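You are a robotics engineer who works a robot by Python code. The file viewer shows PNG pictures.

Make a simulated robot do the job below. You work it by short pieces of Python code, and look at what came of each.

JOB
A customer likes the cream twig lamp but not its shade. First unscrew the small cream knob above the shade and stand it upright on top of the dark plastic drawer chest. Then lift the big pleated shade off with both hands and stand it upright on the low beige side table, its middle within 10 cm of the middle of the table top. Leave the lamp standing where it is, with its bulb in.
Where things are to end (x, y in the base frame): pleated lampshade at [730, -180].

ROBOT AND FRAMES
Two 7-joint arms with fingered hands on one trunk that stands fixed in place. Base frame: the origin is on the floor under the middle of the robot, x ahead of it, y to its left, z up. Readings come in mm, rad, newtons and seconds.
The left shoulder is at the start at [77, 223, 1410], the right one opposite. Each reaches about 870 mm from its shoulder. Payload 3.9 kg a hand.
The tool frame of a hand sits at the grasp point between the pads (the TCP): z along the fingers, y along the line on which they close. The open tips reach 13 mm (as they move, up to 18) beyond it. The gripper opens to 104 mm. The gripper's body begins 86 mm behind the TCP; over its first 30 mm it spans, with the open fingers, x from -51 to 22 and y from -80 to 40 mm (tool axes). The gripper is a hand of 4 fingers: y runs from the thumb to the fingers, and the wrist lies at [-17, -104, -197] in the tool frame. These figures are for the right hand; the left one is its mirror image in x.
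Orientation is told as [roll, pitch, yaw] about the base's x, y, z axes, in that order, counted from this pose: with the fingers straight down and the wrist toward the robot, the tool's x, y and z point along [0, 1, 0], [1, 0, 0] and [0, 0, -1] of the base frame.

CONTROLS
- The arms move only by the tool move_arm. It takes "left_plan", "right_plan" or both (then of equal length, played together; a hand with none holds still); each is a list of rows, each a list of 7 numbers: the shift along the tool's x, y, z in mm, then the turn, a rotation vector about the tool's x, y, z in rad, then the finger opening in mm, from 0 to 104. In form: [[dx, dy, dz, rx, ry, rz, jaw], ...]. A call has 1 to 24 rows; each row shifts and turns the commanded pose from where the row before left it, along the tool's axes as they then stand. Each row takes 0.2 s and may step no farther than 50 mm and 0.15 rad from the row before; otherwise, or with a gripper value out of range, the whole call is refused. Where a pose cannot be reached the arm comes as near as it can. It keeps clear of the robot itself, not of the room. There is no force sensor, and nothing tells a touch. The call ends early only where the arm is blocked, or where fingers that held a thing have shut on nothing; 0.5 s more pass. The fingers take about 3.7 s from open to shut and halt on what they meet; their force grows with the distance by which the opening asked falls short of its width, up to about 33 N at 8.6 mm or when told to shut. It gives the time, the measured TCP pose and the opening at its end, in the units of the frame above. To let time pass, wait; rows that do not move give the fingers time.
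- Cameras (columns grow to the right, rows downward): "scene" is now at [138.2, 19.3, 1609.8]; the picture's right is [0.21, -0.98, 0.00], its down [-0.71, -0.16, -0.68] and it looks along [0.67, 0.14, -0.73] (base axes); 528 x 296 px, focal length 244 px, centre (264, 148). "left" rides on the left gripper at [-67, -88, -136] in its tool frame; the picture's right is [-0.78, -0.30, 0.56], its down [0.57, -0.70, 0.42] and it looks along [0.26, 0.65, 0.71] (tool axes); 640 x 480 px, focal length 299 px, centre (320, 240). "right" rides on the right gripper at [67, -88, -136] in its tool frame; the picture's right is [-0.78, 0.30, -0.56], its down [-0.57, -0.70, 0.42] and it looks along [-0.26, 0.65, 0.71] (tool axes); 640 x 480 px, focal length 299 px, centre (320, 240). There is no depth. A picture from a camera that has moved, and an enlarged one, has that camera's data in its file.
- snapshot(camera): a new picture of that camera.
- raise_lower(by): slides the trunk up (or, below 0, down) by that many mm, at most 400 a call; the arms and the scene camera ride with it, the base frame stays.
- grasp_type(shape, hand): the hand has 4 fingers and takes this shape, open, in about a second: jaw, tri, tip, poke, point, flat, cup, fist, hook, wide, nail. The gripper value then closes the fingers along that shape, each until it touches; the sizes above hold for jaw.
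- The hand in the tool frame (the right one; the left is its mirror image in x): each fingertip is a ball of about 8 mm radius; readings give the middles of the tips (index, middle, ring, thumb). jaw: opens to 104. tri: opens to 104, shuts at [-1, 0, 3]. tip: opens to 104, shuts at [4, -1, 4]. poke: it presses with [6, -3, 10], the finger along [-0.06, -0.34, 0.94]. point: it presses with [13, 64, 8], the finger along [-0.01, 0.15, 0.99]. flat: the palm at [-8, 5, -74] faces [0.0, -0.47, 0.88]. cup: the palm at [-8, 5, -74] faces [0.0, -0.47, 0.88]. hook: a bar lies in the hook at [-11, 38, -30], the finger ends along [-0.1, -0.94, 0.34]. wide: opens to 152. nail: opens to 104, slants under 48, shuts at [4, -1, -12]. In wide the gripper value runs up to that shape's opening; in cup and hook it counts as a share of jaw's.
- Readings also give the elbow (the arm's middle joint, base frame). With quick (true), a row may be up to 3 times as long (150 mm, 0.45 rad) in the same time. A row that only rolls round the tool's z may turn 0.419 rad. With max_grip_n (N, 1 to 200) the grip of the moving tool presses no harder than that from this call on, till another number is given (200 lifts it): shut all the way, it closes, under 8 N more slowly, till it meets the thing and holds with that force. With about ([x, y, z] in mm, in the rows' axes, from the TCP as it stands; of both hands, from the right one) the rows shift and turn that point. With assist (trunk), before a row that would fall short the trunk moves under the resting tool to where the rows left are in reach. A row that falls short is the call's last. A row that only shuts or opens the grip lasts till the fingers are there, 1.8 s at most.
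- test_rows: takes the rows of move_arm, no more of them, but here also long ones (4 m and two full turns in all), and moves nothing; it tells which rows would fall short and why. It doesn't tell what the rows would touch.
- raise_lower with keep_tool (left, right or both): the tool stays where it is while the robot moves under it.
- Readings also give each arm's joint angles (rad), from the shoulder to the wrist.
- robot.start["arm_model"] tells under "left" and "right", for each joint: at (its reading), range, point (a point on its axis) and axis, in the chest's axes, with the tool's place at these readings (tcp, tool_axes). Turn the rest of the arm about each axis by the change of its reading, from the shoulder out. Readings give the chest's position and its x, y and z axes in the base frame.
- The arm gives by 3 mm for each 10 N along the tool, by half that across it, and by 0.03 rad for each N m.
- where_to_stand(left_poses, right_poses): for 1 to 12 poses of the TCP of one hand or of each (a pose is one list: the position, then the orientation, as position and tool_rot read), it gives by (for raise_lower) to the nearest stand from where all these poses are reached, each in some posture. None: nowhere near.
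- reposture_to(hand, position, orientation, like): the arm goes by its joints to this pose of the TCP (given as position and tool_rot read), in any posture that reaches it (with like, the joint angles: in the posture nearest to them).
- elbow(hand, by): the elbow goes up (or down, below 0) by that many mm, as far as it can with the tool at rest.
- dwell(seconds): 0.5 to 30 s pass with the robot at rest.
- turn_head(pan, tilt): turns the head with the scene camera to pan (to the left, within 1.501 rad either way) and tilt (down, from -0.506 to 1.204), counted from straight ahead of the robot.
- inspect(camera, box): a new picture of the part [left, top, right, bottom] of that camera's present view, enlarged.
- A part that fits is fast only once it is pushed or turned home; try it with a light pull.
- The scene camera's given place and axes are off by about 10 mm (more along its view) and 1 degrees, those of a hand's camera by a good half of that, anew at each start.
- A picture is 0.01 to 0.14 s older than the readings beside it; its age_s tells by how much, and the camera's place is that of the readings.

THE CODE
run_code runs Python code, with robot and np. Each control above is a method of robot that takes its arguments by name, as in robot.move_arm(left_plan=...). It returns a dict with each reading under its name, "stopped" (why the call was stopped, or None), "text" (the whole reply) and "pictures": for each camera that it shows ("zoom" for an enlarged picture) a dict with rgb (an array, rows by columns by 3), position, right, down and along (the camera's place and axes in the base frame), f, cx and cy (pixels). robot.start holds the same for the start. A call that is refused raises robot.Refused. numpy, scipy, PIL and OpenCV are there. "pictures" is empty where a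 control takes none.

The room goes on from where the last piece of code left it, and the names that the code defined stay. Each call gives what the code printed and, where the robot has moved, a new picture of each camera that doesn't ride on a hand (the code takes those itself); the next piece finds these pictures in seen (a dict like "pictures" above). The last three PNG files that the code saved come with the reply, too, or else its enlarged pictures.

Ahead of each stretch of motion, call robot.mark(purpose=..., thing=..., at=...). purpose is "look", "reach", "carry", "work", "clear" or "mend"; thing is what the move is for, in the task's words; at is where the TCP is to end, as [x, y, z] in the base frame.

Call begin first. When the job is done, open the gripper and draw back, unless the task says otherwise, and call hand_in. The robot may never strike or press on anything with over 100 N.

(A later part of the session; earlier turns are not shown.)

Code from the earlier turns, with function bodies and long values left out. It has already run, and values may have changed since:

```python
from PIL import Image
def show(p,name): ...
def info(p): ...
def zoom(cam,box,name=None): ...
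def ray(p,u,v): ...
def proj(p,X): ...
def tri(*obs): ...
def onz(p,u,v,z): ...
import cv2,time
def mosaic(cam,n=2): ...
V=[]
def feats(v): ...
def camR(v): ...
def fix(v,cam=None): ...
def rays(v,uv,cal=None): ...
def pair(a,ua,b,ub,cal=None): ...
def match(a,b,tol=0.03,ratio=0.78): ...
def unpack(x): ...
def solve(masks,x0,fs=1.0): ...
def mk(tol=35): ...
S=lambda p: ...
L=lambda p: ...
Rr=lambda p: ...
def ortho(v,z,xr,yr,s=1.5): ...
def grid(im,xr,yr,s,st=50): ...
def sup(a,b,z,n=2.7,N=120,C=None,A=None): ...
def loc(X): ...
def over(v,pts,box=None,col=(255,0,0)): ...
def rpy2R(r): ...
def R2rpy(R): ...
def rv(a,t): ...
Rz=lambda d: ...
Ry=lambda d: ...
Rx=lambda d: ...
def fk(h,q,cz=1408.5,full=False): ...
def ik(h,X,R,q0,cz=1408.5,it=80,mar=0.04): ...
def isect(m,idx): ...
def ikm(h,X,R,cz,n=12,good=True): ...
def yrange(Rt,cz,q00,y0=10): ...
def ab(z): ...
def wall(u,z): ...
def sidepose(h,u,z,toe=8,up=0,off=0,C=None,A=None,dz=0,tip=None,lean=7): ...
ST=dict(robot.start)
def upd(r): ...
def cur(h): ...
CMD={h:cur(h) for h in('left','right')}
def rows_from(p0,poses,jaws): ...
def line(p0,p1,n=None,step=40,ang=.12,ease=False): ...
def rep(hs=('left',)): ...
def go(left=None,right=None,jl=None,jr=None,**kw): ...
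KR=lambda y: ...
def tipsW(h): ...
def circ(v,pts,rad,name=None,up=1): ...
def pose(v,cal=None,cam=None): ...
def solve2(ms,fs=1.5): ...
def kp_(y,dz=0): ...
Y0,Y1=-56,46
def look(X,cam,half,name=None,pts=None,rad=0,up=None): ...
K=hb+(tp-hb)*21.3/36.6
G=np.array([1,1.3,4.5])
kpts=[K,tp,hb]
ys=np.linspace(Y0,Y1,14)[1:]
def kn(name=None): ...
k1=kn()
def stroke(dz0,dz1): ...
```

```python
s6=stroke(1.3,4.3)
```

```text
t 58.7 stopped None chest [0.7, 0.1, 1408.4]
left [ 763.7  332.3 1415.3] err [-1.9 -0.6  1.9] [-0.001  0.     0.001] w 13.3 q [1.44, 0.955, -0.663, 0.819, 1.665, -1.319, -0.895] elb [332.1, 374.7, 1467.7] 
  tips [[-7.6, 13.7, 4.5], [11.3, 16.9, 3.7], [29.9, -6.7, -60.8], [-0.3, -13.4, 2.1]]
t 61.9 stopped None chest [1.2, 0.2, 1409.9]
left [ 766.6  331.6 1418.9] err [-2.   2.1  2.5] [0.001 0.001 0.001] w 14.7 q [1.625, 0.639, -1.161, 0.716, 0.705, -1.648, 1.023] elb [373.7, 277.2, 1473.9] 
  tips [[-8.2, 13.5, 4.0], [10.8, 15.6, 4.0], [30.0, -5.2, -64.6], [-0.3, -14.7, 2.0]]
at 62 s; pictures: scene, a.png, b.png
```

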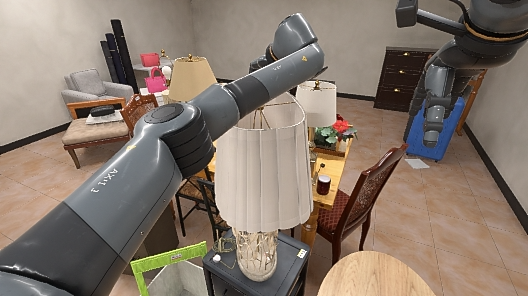

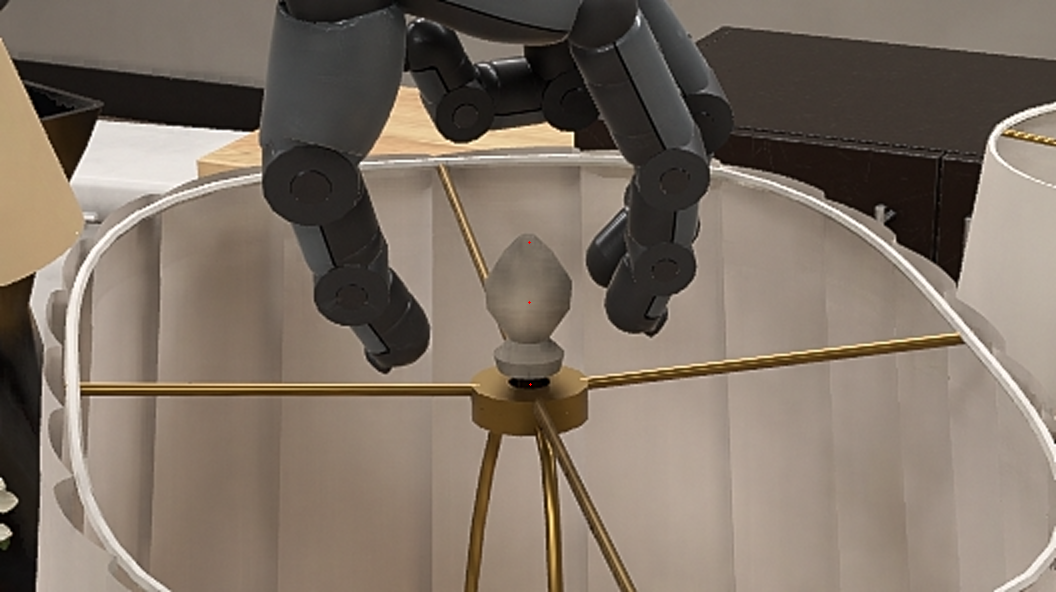

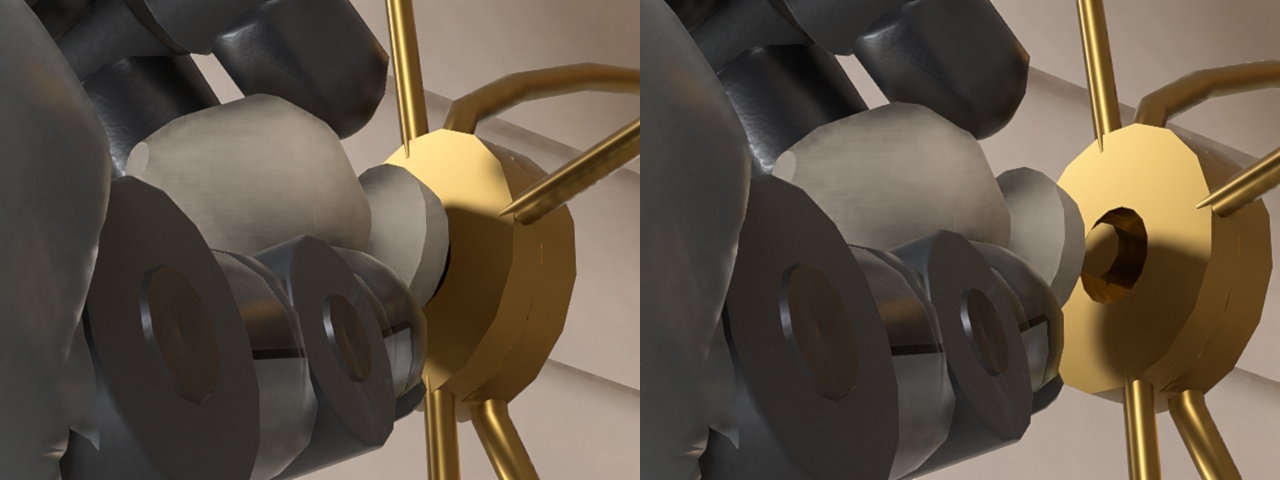

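```python
import inspect as _i
xr,yr=(580,800),(150,400)
Image.fromarray(grid(ortho(fix(V[0]),704,xr,yr,3),xr,yr,3,25)).save('a.png')
def spline(keys,n):
    from scipy.interpolate import PchipInterpolator
    keys=np.array(keys,float);w=np.ones(keys.shape[1]);w[3:]=5.8
    d=np.r_[0,np.cumsum(np.linalg.norm(np.diff(keys,axis=0)*w,axis=1))]
    s=np.arange(1,n+1)/n;s=.6*s+.4*(.5-.5*np.cos(np.pi*s))
    return PchipInterpolator(d/d[-1],keys)(np.clip(s,0,1))
def kpose(a): R=KR(a[3]);return np.array(a[:3])-R@G,R
a0=np.r_[K+[0,0,4.3],Y1]
p1=[kpose(a) for a in spline([a0,[762,337,1455,38],[660,400,1470,5],[540,450,1440,-25],[495,455,1330,-35]],18)]
p2=[kpose(a) for a in spline([[495,455,1110,-35],[500,420,950,-40],[560,300,810,-48],[638,234,760,-52]],17)]
shade_pts=np.concatenate([sup(*ab(z),z,N=90) for z in np.linspace(1125,1388,14)])
handbox=np.array([[x,y,z] for x in(-25,10,51) for y,z in[(-45,0),(45,0),(58,-25),(45,-70),(-80,-90),(-80,-129),(20,-129),(-60,-50)]]+[[-90,-88,-136],[-67,-110,-120]])
def clear(h,ps,q,cz,obs,box=handbox):
    out=[]
    for X,R in ps:
        q,e=ik(h,X,R,q,cz);P=fk(h,q,cz,True)[2]
        b=box*([1,1,1] if h=='left' else [-1,1,1])
        arm=np.concatenate([np.linspace(P[3],P[5],8),P[6:7]])
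        dh=np.linalg.norm((X+b@R.T)[:,None]-obs,axis=2).min();da=np.linalg.norm(arm[:,None]-obs,axis=2).min()
        out.append(np.r_[X.round(),round(e,1),round(dh),round(da),q.round(2)])
    return np.array(out),q
o,q=clear('left',p1,ST['left_joint angles'],1408.5,shade_pts);print(o)
o,q=clear('left',p2,q,1188.5,shade_pts);print(o)
rw=np.array(rows_from(CMD['left'],p1,10));print(np.linalg.norm(rw[:,:3],axis=1).max(),np.linalg.norm(rw[:,3:6],axis=1).max())
print(robot.test_rows(left_plan=rw.tolist())['text'])
```

```text
[[ 767.    331.   1436.      0.     94.    174.      1.65    0.65   -1.15    0.73    0.72   -1.64    0.97]
 [ 764.    333.   1455.      0.    101.    187.      1.66    0.7    -1.13    0.79    0.73   -1.63    0.92]
 [ 758.    336.   1461.      0.     99.    192.      1.63    0.78   -1.09    0.91    0.74   -1.63    0.88]
 [ 748.    344.   1465.      0.1    94.    198.      1.58    0.88   -1.04    1.07    0.76   -1.63    0.84]
 [ 732.    354.   1469.      0.1    89.    207.      1.52    0.99   -0.99    1.23    0.79   -1.61    0.79]
 [ 711.    367.   1471.      0.     86.    222.      1.45    1.11   -0.92    1.39    0.85   -1.58    0.73]
 [ 688.    381.   1473.      0.     79.    222.      1.38    1.24   -0.85    1.53    0.94   -1.53    0.66]
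 [ 665.    394.   1474.      0.     72.    226.      1.29    1.36   -0.77    1.65    1.04   -1.47    0.57]
 [ 642.    406.   1473.      0.1    76.    233.      1.21    1.49   -0.7     1.74    1.16   -1.38    0.48]
 [ 616.    419.   1470.      0.1    84.    244.      1.1     1.63   -0.62    1.81    1.32   -1.27    0.36]
 [ 591.    431.   1464.      0.     79.    256.      0.98    1.8    -0.55    1.87    1.52   -1.12    0.22]
 [ 567.    440.   1457.      0.1    81.    269.      0.89    1.98   -0.54    1.91    1.75   -0.97    0.05]
 [ 546.    447.   1449.      0.1    86.    279.      0.87    2.11   -0.59    1.93    1.96   -0.87   -0.14]
 [ 530.    450.   1438.      0.     90.    284.      0.9     2.18   -0.67    1.96    2.11   -0.81   -0.29]
 [ 518.    452.   1416.      0.     91.    281.      0.93    2.24   -0.76    2.      2.21   -0.75   -0.43]
 [ 507.    453.   1388.      0.     91.    275.      0.95    2.27   -0.85    2.04    2.29   -0.69   -0.54]
 [ 499.    454.   1359.      0.     94.    269.      0.96    2.29   -0.93    2.08    2.34   -0.63   -0.64]
 [ 492.    454.   1334.      0.     97.    266.      0.96    2.3    -1.      2.11    2.37   -0.59   -0.72]]
[[ 492.    453.   1094.      0.     61.    225.      0.95    2.29   -1.03    2.12    2.37   -0.54   -0.75]
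 [ 492.    451.   1071.      0.     65.    220.      0.93    2.27   -1.07    2.14    2.36   -0.49   -0.78]
 [ 493.    447.   1046.      0.     73.    214.      0.91    2.24   -1.1     2.15    2.34   -0.43   -0.81]
 [ 494.    440.   1019.      0.     80.    206.      0.87    2.2    -1.13    2.16    2.31   -0.37   -0.82]
 [ 495.    432.    991.      0.     87.    198.      0.83    2.15   -1.15    2.17    2.27   -0.3    -0.83]
 [ 497.    423.    963.      0.1    99.    193.      0.78    2.1    -1.16    2.18    2.2    -0.24   -0.81]
 [ 499.    411.    935.      0.    101.    190.      0.7     2.04   -1.14    2.18    2.07   -0.17   -0.73]
 [ 506.    394.    908.      0.1   106.    186.      0.57    1.95   -1.1     2.18    1.66   -0.09   -0.4 ]
 [ 515.    372.    882.      0.1   115.    182.      0.33    1.83   -0.96    2.12    1.     -0.05    0.15]
 [ 527.    348.    858.      0.    131.    181.      0.29    1.69   -0.91    2.07    0.9    -0.12    0.16]
 [ 540.    325.    836.      0.    150.    184.      0.32    1.56   -0.93    2.02    0.86   -0.18    0.13]
 [ 554.    304.    818.      0.    169.    182.      0.37    1.45   -0.96    1.96    0.84   -0.23    0.09]
 [ 568.    287.    802.      0.    188.    181.      0.42    1.36   -1.      1.9     0.85   -0.25    0.05]
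 [ 586.    271.    789.      0.    206.    181.      0.49    1.27   -1.04    1.83    0.87   -0.27    0.01]
 [ 603.    257.    779.      0.    222.    182.      0.55    1.2    -1.09    1.75    0.91   -0.27   -0.04]
 [ 620.    245.    770.      0.    232.    180.      0.62    1.14   -1.13    1.67    0.95   -0.27   -0.08]
 [ 635.    234.    764.      0.    239.    179.      0.67    1.08   -1.18    1.61    1.01   -0.26   -0.13]]
29.96040632596183 0.11441741609942299
every row is in reach
left fingertips at the last pose, as now bent (base frame): [[498.0, 443.0, 1332.0], [510.0, 457.0, 1337.0], [483.0, 476.0, 1403.0], [479.0, 465.0, 1331.0]]
at 62 s; pictures: scene, a.png
```

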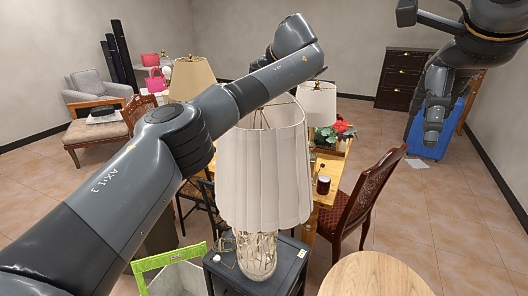

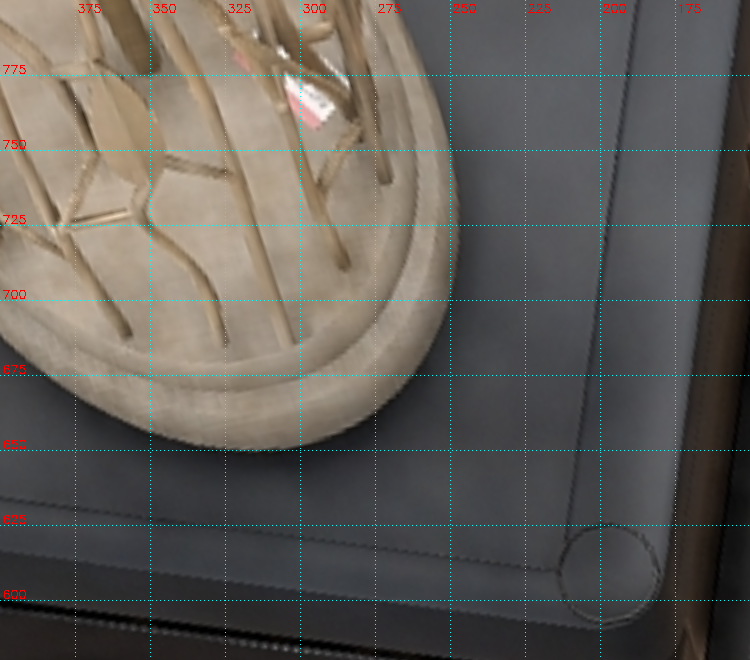

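```python
allp=p1[1::2]+[(X+[0,0,220],R) for X,R in p2[0::2]]+[(p2[-1][0]+[0,0,175],p2[-1][1])]
tx=robot.test_rows(left_plan=rows_from(CMD['left'],allp,10))['text'];print(tx)
assert tx.startswith('every row')
def trunk(by,keep=None):
    r=upd(robot.raise_lower(by=float(by),**({'keep_tool':keep} if keep else {})))
    for h in CMD:
        if keep not in(h,'both'):CMD[h]=(CMD[h][0]+[0,0,by],CMD[h][1])
    if r['stopped']:print(r['text'])
    return r
robot.mark(purpose='carry',thing='small cream knob',at=[635,234,727])
go(p1,jl=10);rep()
assert not ST['stopped'] and ST['left_grip_width']>11.5
trunk(-220);rep(('left','right'))
upd(robot.turn_head(pan=0.42,tilt=0.75))
k=kn();Image.fromarray(np.hstack([s6[1]['rgb'],k['rgb']])).save('b.png')
print(robot.test_rows(left_plan=rows_from(CMD['left'],p2,10))['text'])
```

```text
every row is in reach
left fingertips at the last pose, as now bent (base frame): [[636.0, 221.0, 937.0], [652.0, 230.0, 942.0], [632.0, 257.0, 1008.0], [625.0, 247.0, 936.0]]
t 66.1 stopped None chest [-0.9, -0.3, 1407.8]
left [ 489.3  456.4 1336.3] err [-2.8  2.   2.5] [-0.003 -0.001 -0.   ] w 13.5 q [1.063, 2.295, -1.08, 2.112, 2.332, -0.611, -0.709] elb [12.3, 465.0, 1553.7] 
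  tips [[-8.2, 13.5, 4.0], [10.8, 15.6, 4.0], [30.0, -5.2, -64.6], [-0.3, -14.7, 2.0]]
t 69.4 stopped None chest [-0.4, -0.3, 1188.9]
left [ 488.   455.7 1116.4] err [-4.1  1.3  2.6] [-0.001 -0.002 -0.   ] w 13.8 q [1.086, 2.295, -1.1, 2.117, 2.318, -0.613, -0.7] elb [11.6, 467.5, 1332.5] 
  tips [[-8.2, 13.5, 4.0], [10.8, 15.6, 4.0], [30.0, -5.2, -64.6], [-0.3, -14.7, 2.0]]
right [ 562.2  -53.2 1266.1] err [-0.6  0.3  1. ] [0. 0. 0.] w 103.7 q [1.833, 1.011, -1.058, 1.501, -1.712, 1.625, -2.257] elb [313.7, -353.6, 1337.6] 
  tips [[11.3, 57.8, 2.8], [-10.4, 60.9, 3.8], [-35.8, 59.4, 0.6], [0.4, -60.4, 1.2]]
every row is in reach
left fingertips at the last pose, as now bent (base frame): [[636.0, 220.0, 762.0], [651.0, 230.0, 767.0], [632.0, 257.0, 833.0], [624.0, 247.0, 761.0]]
at 71 s; pictures: scene, b.png
```

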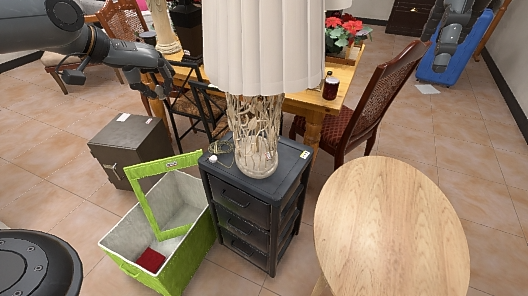

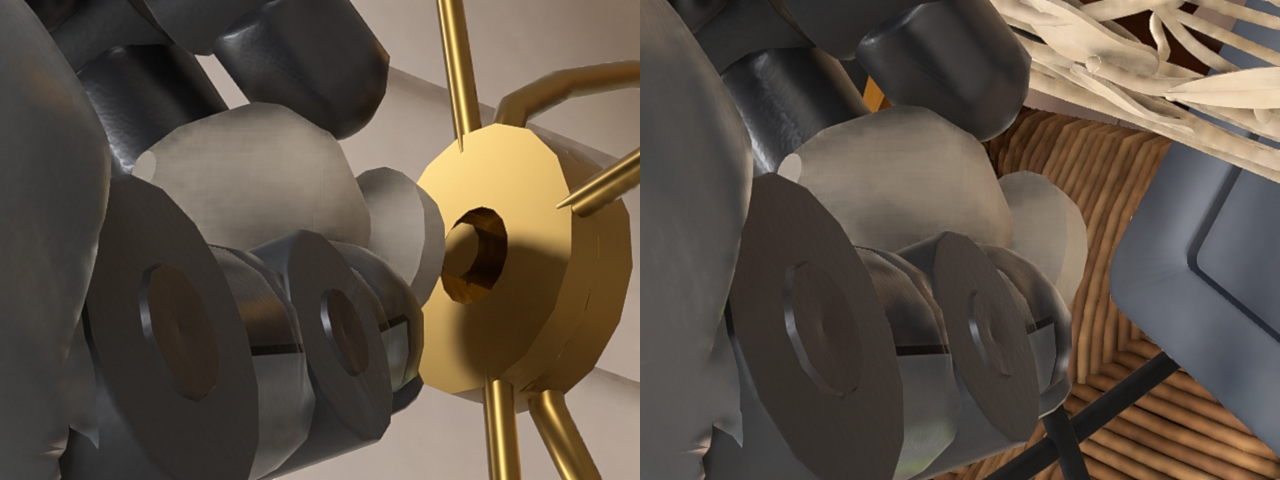

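```python
def addv(cam,n):
    V.append(mosaic(cam,n));V[-1]['vi']=len(V)-1;return V[-1]
addv('scene',4);addv('left',2);addv('right',2)
X,R=cur('left');P7=(X,R);k7=k;s7=look(X+R@G,'scene',44)
go(p2,jl=10);rep()
X,R=cur('left');P8=(X,R)
k8=kn();s8=look(X+R@G-[0,0,20],'scene',44,'b.png')
Image.fromarray(np.hstack([k7['rgb'],k8['rgb']])).save('c.png')
show(addv('left',2),'a.png')
```

```text
t 74.5 stopped None chest [0.3, 0.3, 1189.5]
left [631.5 235.2 765.8] err [-3.6  0.9  2. ] [0.001 0.004 0.   ] w 14.2 q [0.716, 1.114, -1.251, 1.618, 0.965, -0.225, -0.047] elb [233.5, 450.4, 1099.0] 
  tips [[-8.2, 13.5, 4.0], [10.8, 15.6, 4.0], [29.7, -4.8, -65.0], [-0.3, -14.7, 2.0]]
at 75 s; pictures: scene, b.png, c.png, a.png
```

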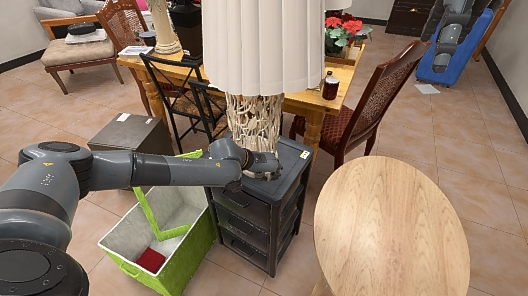

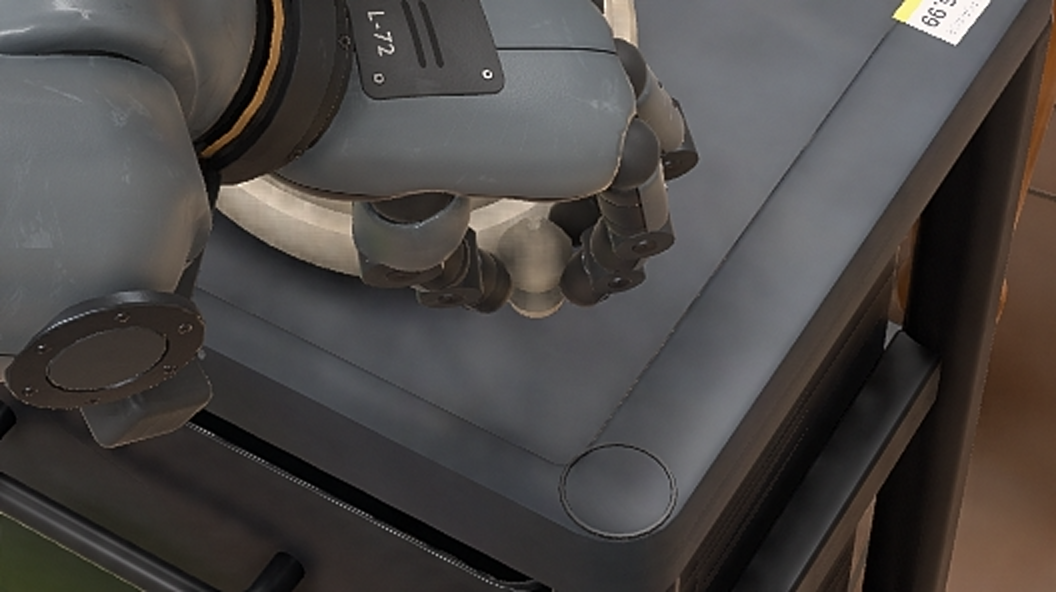

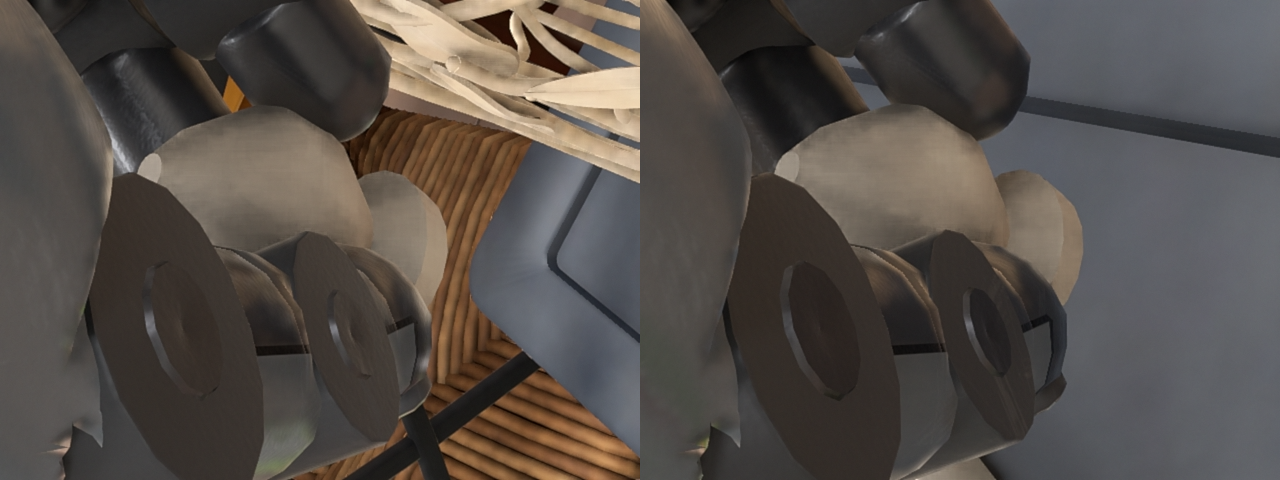

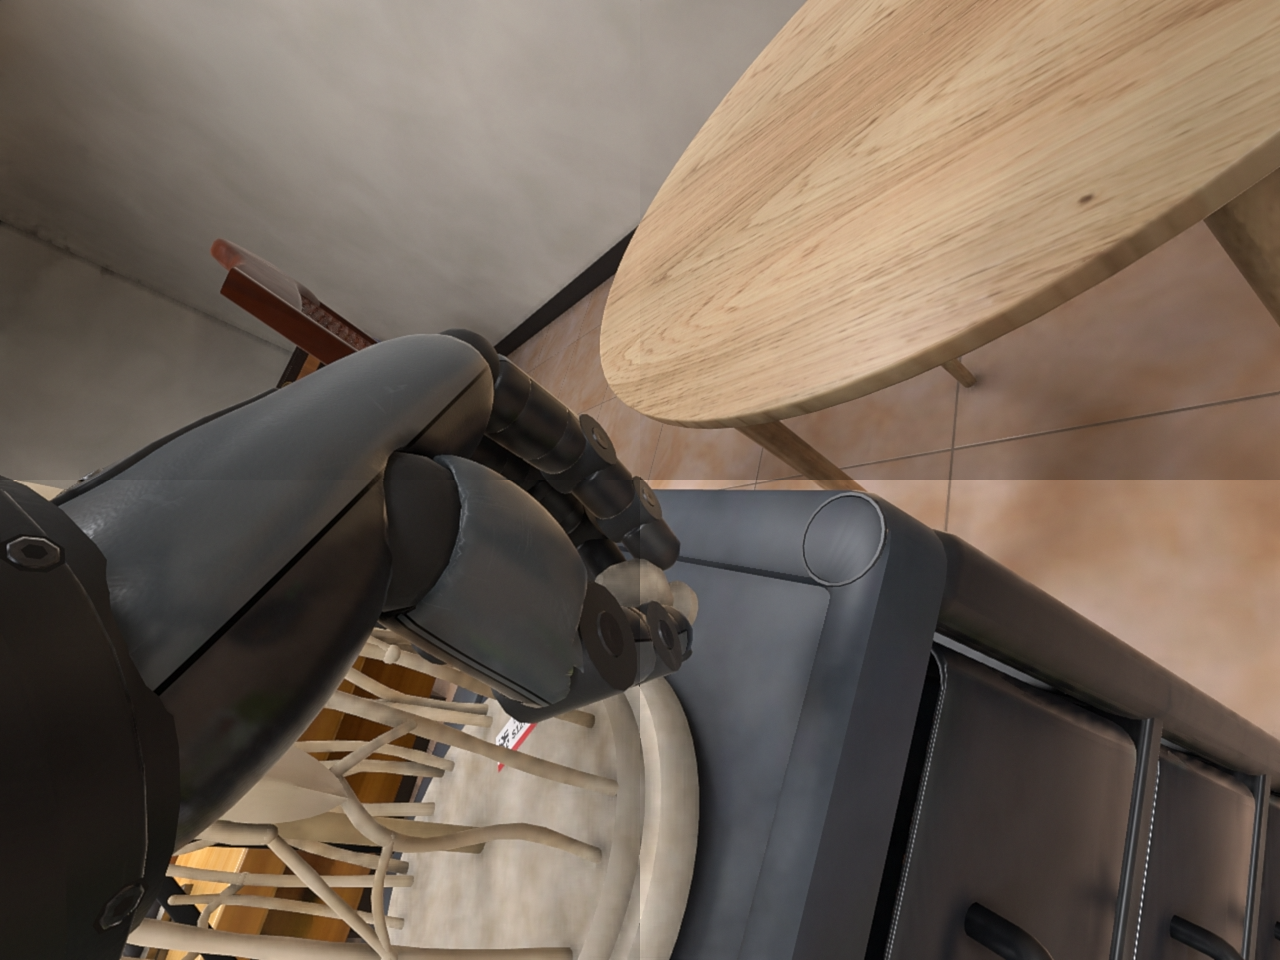

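```python
print(len(V));k8['vi']=9;s8['vi']=6
circle=tri((fix(V[9]),844,539),(fix(s8),309,245.5));print('circle',circle)
tip8=tri((fix(k8),148,165),(fix(s8),266.5,111));print('tip',tip8,'expected',P8[0]+P8[1]@G+[0,0,15.3])
print('knot',tri((fix(V[9]),1086,199),(fix(V[1]),1167,603),(fix(V[2]),245,756)))
prof=[(7,0),(8.6,4),(5.5,9),(10.8,18),(10.5,25),(2.2,36.5)]
def kmodel(tip,ax=(0,0,1)):
    ax=np.array(ax,float);ax/=np.linalg.norm(ax);e1=np.cross(ax,[0,1,0]);e1/=np.linalg.norm(e1);e2=np.cross(ax,e1)
    t=np.linspace(0,2*np.pi,36,endpoint=False)[:,None]
    return np.concatenate([tip+ax*(z-36.5)+r_*(np.cos(t)*e1+np.sin(t)*e2) for r_,z in prof if z in(0,4,18,36.5)])
zc9=zoom('left',[350,240,457,320],'a.png');zc9['cam']='left';zc9['vi']=9
a=circ(k8,kmodel(tip8[0]),0);b=circ(s8,kmodel(tip8[0]),0,up=6)[580:1060,1300:1940]
Image.fromarray(np.hstack([a,b])).save('b.png')
tipT=P8[1].T@(tip8[0]-P8[0])
circ(s7,kmodel(P7[0]+P7[1]@tipT),0,'c.png',2)
```

```text
10
circle (array([612.1, 198.7, 700.1]), [0.9, 0.9])
tip (array([633.7, 236.6, 777.9]), [0.3, 0.3]) expected [634.38764159 234.94790761 777.28713028]
knot (array([570.5,   6.3, 616.7]), [1.8, 0.8, 1.1])
at 75 s; pictures: a.png, b.png, c.png
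```

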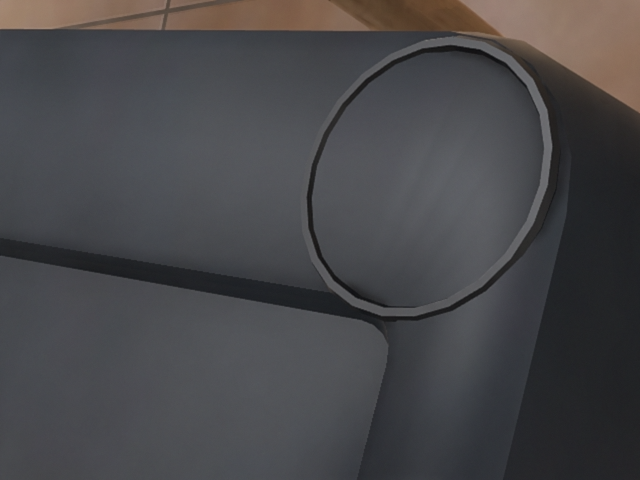

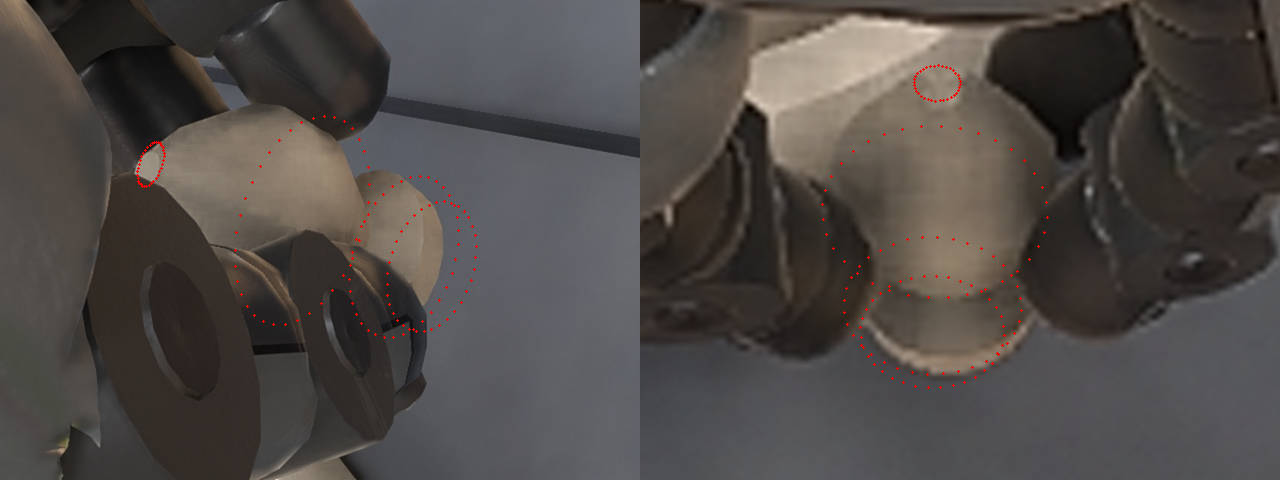

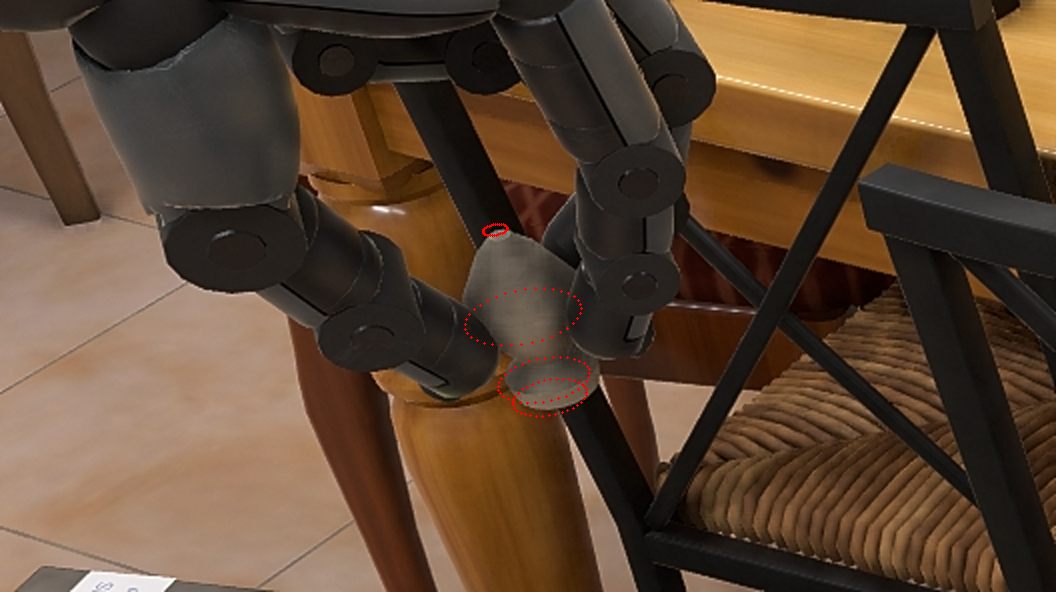

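```python
H0=CMD['left']
dn=lambda d:(H0[0]+[2,-1,-d],H0[1])
go(line(H0,dn(41),5,ease=True),jl=10);rep()
def shots():
    a=kn();b=zoom('left',[320,200,480,320]);b['cam']='left';c=zoom('scene',[224,160,312,209]);c['cam']='scene';return a,b,c
def shift(a,b,box):
    x0,y0,x1,y1=box;A=cv2.cvtColor(a['rgb'],7).astype(np.float32);B=cv2.cvtColor(b['rgb'],7).astype(np.float32)
    m=cv2.matchTemplate(B,A[y0:y1,x0:x1],cv2.TM_CCOEFF_NORMED);_,mx,_,(x,y)=cv2.minMaxLoc(m)
    f=lambda l,c,r:0.5*(l-r)/(l-2*c+r)
    try:return np.round([x-x0+f(m[y,x-1],m[y,x],m[y,x+1]),y-y0+f(m[y-1,x],m[y,x],m[y+1,x]),mx],2)
    except IndexError:return np.array([x-x0,y-y0,mx])
d41=shots()
go([dn(43),dn(45)],jl=10);rep()
d45=shots()
for i,n in enumerate('abc'):Image.fromarray(np.hstack([d41[i]['rgb'],d45[i]['rgb']])).save(n+'.png')
print(shift(d41[0],d45[0],(140,110,370,230)))
```

```text
t 76.0 stopped None chest [0.0, 0.4, 1189.5]
left [633.  234.9 724.5] err [-4.1  1.6  1.7] [0.002 0.003 0.   ] w 13.4 q [0.698, 1.021, -1.285, 1.491, 0.965, -0.162, -0.087] elb [241.0, 434.2, 1076.4] 
  tips [[-8.3, 14.0, 4.1], [10.8, 15.6, 4.0], [29.7, -4.8, -65.0], [0.6, -15.0, 2.7]]
t 77.0 stopped None chest [0.0, 0.5, 1189.5]
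left [633.9 235.1 721.4] err [-3.2  1.8  2.6] [0.002 0.003 0.   ] w 14.8 q [0.7, 1.014, -1.29, 1.48, 0.967, -0.155, -0.093] elb [240.8, 435.9, 1075.2] 
  tips [[-8.3, 14.0, 4.1], [10.8, 15.6, 4.0], [29.7, -4.8, -65.0], [-1.3, -13.9, 1.9]]
[-3.76 -1.95  0.97]
at 77 s; pictures: scene, a.png, b.png, c.png
```

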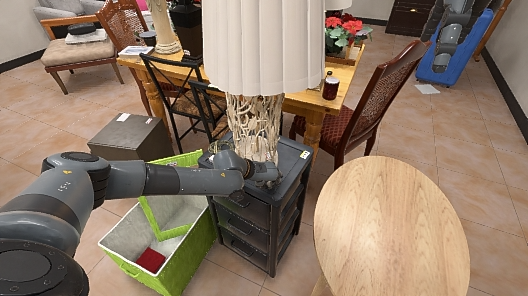

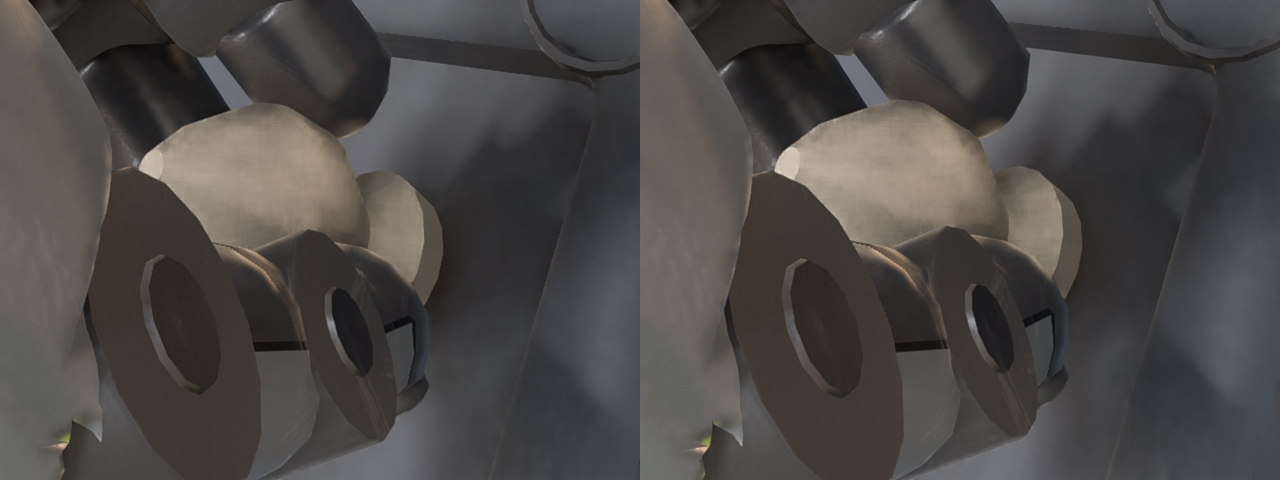

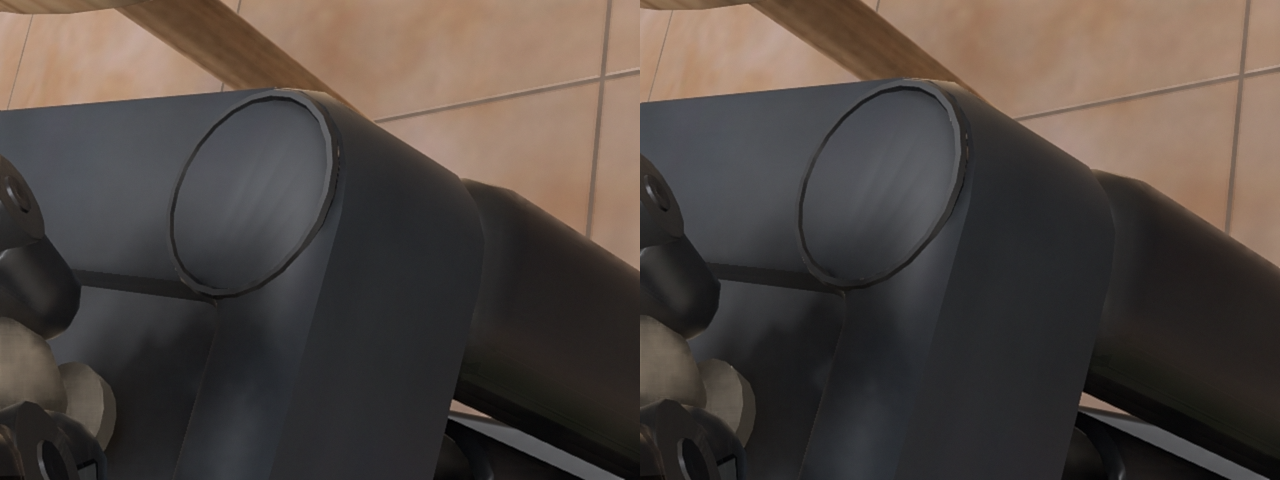

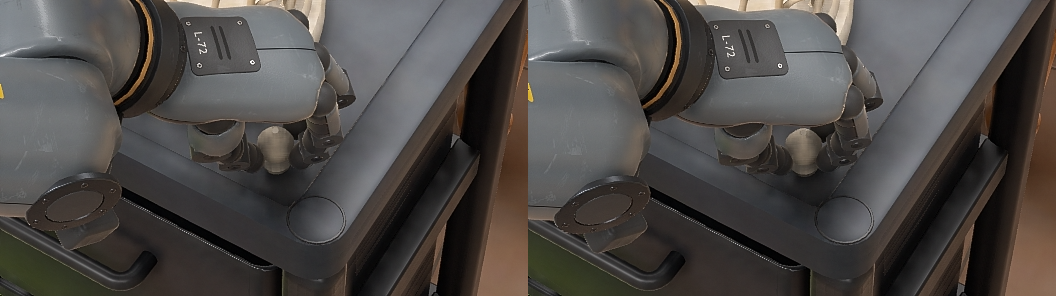

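```python
v=fix(d41[1]);c=onz(v,254,194,700)
print('ring',c,'expected',proj(v,c+[0,0,4])-proj(v,c),'seen',shift(d41[1],d45[1],(165,85,350,305)),'floor',shift(d41[1],d45[1],(540,40,625,130)))
v=fix(d41[2]);c=cur('left')[0]
print('expected',proj(v,c-[0,0,4])-proj(v,c),'hand',shift(d41[2],d45[2],(170,20,270,90)),'knob',shift(d41[2],d45[2],(260,128,292,174)),'ring',shift(d41[2],d45[2],(285,195,350,245)))
print('knob hover->41',shift(k8,d41[0],(140,110,370,230)))
```

```text
ring [613.1 199.5 700. ] expected [-17.92622347  -9.60833562] seen [-11.15  -9.66   0.98] floor [-1.13 -2.13  0.98]
expected [-0.09650606  4.3080355 ] hand [-0.28  3.41  0.91] knob [-0.03  2.49  0.95] ring [-0.01 -0.02  1.  ]
knob hover->41 [ 2.81 -1.84  0.92]
at 77 s; pictures: none, as the robot has not moved
```

```python
go([dn(46.2)],jl=10)
d46=shots();sh=shift(d45[2],d46[2],(260,130,292,176));print('knob',sh,'hand',shift(d45[2],d46[2],(170,20,270,90)))
if sh[1]<0.6:
    robot.mark(purpose='clear',thing='small cream knob',at=[560,280,860])
    go([dn(45.5),dn(45),dn(45),dn(45),dn(45)],jl=[15,19,24,30,46]);rep()
d47=shots()
for i,n in ((0,'a'),(2,'c')):Image.fromarray(np.hstack([d46[i]['rgb'],d47[i]['rgb']])).save(n+'.png')
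```

```text
knob [0.41 1.31 0.95] hand [0.37 1.98 0.95]
at 78 s; pictures: scene, a.png, c.png
```

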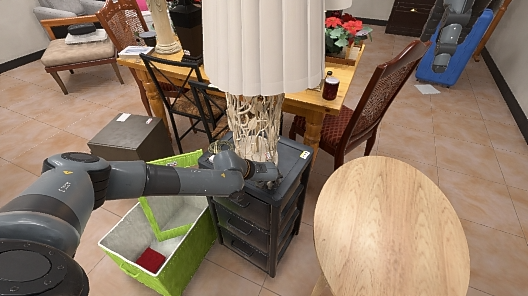

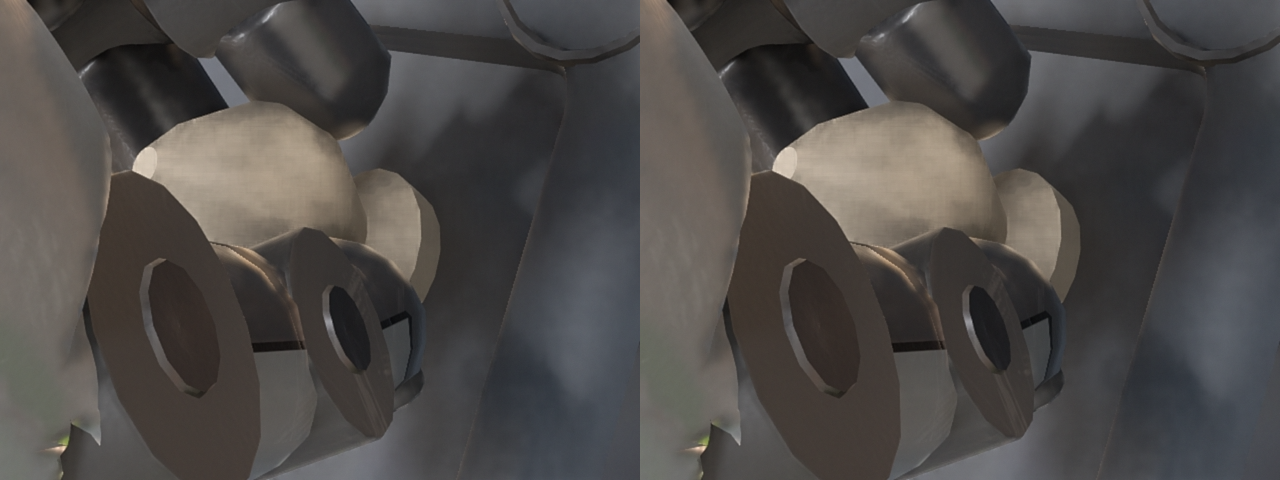

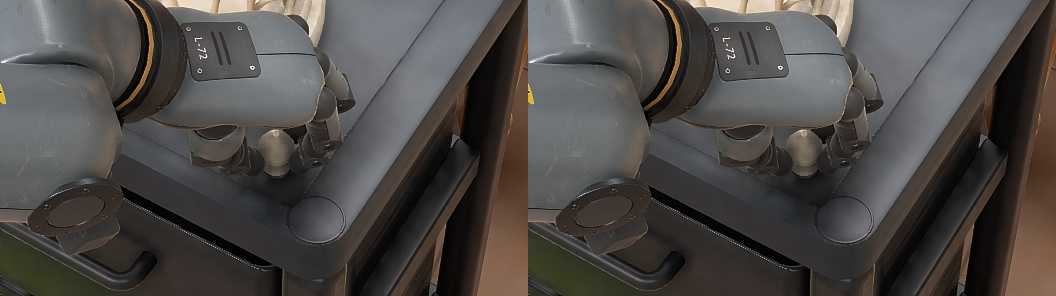

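```python
s_=shift(d41[1],d46[1],(165,85,350,305))
ring=tri((fix(d46[1]),254+s_[0],194+s_[1]),(fix(d46[2]),316.5,219.5));print(ring)
Image.fromarray(d46[2]['rgb'][110:250,220:360]).resize((840,840),Image.BICUBIC).save('a.png')
print(proj(fix(d46[2]),onz(fix(s8),309,245.5,700)))
print('tip',tri((fix(d46[0]),145,162),(fix(d46[2]),275.5,133.5)))
v=fix(d46[0]);a=onz(v,470,40,ring[0][2]-.5);print(a,[ (d,proj(v,a-[0,0,d]).round()) for d in(2,3,4,5,6,7,8)])
Image.fromarray(np.clip(d46[0]['rgb'][0:140,380:640].astype(int)*2,0,255).astype('uint8')).resize((1040,560),Image.BICUBIC).save('b.png')
```

```text
(array([613. , 198.9, 698.6]), [0.7, 0.7])
[315.87337247 219.76879416]
tip (array([636.8, 235.9, 731.8]), [0.8, 0.8])
[634.4 212.1 698.1] [(2, array([483.,  46.])), (3, array([490.,  49.])), (4, array([496.,  52.])), (5, array([503.,  55.])), (6, array([509.,  58.])), (7, array([515.,  60.])), (8, array([522.,  63.]))]
at 78 s; pictures: a.png, b.png
```

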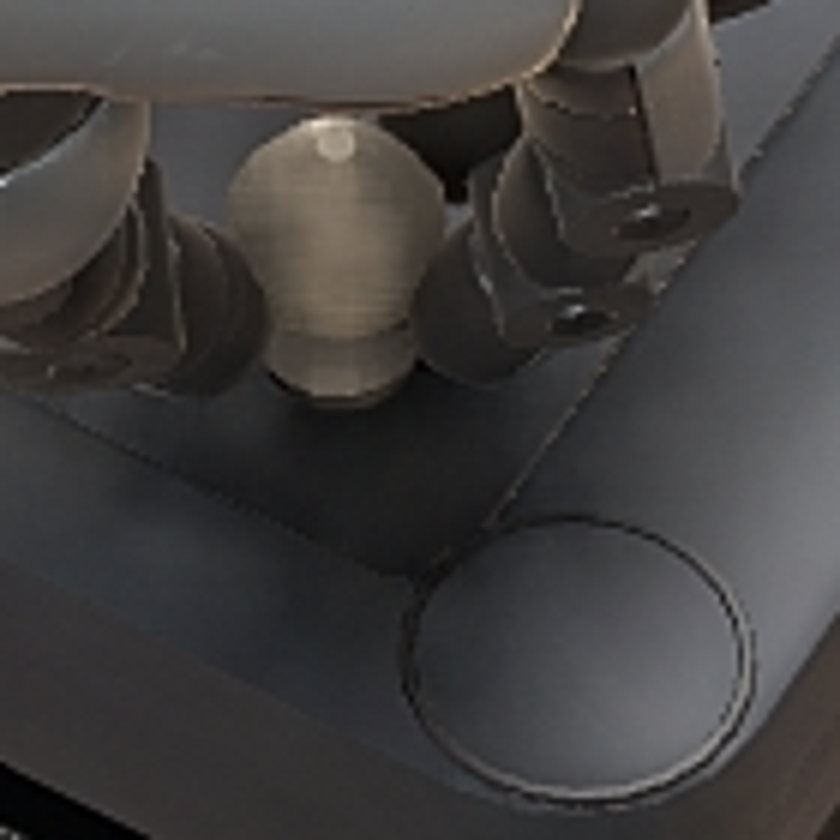

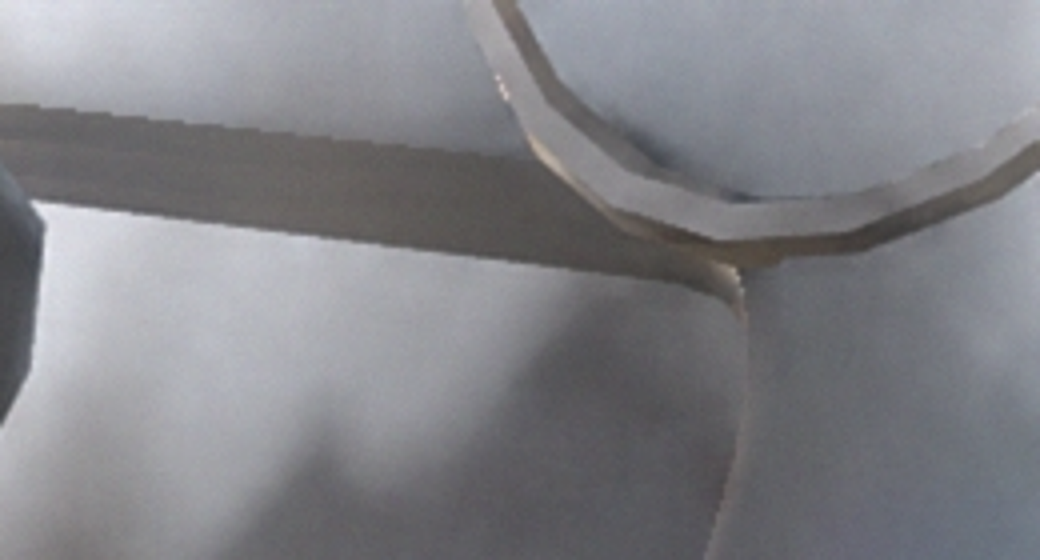

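```python
go([dn(47.7),dn(49.2)],jl=10);rep()
d49=shots();print('knob',shift(d46[2],d49[2],(260,131,292,177)),'hand',shift(d46[2],d49[2],(170,20,270,90)),'ring',shift(d46[1],d49[1],(150,75,335,295)),'in hand',shift(d46[0],d49[0],(140,110,370,230)))
for i,n in ((0,'a'),(2,'c')):Image.fromarray(np.hstack([d46[i]['rgb'],d49[i]['rgb']])).save(n+'.png')
```

```text
t 78.2 stopped None chest [-0.5, 0.8, 1188.5]
left [634.6 235.7 721. ] err [-2.5  2.4  6.4] [ 0.002 -0.001 -0.001] w 13.7 q [0.7, 1.009, -1.293, 1.471, 0.969, -0.15, -0.094] elb [242.8, 434.5, 1072.6] 
  tips [[-7.5, 13.2, 4.0], [10.8, 15.6, 4.0], [29.7, -4.8, -65.0], [0.1, -14.3, 2.3]]
knob [ 0.29 -0.16  0.97] hand [0.46 0.05 0.93] ring [ 0.16 -1.72  0.99] in hand [-1.37 -0.97  0.99]
at 78 s; pictures: scene, a.png, c.png
```

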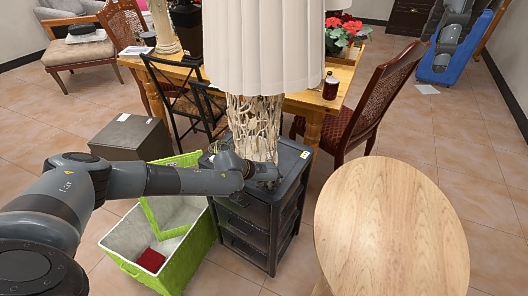

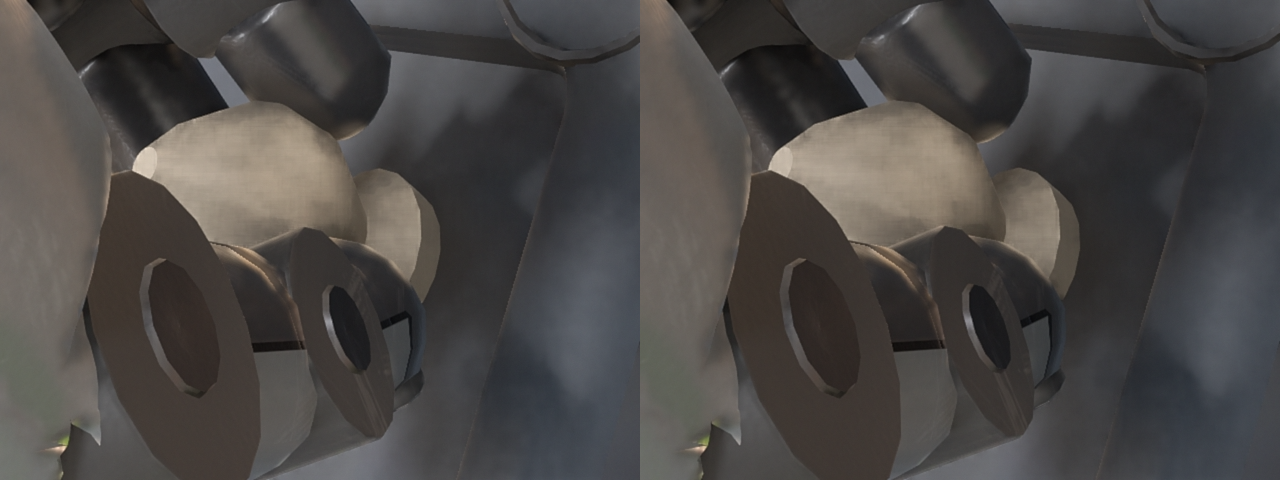

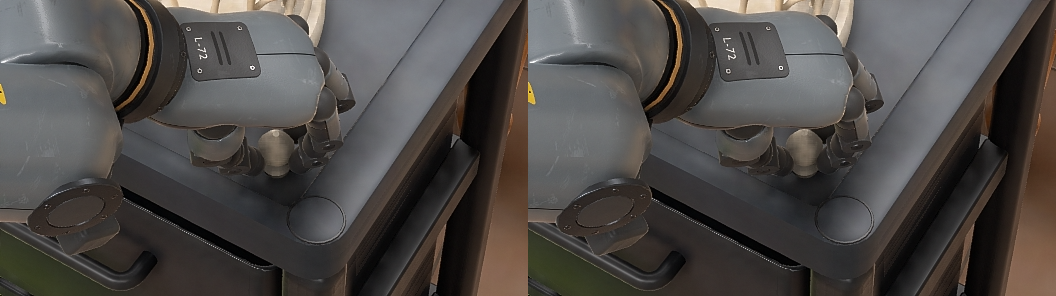

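```python
robot.mark(purpose='clear',thing='small cream knob',at=[600,260,800])
go([dn(46.2),dn(46),dn(46),dn(46),dn(46),dn(45.5),dn(45.5)],jl=[10,14,18,23,29,36,48]);rep()
d50=shots()
for i,n in ((0,'a'),(2,'c')):Image.fromarray(np.hstack([d49[i]['rgb'],d50[i]['rgb']])).save(n+'.png')
```

```text
t 81.5 stopped None chest [-0.3, 0.4, 1188.5]
left [635.4 233.1 724.5] err [-1.7 -0.2  6.2] [ 0.004  0.002 -0.002] w 50.3 q [0.698, 1.014, -1.285, 1.485, 0.96, -0.164, -0.087] elb [244.1, 433.0, 1076.2] 
  tips [[-10.6, 31.4, 4.3], [10.9, 32.2, 3.4], [30.9, -6.6, -54.1], [0.2, -35.5, 3.8]]
at 81 s; pictures: scene, a.png, c.png
```

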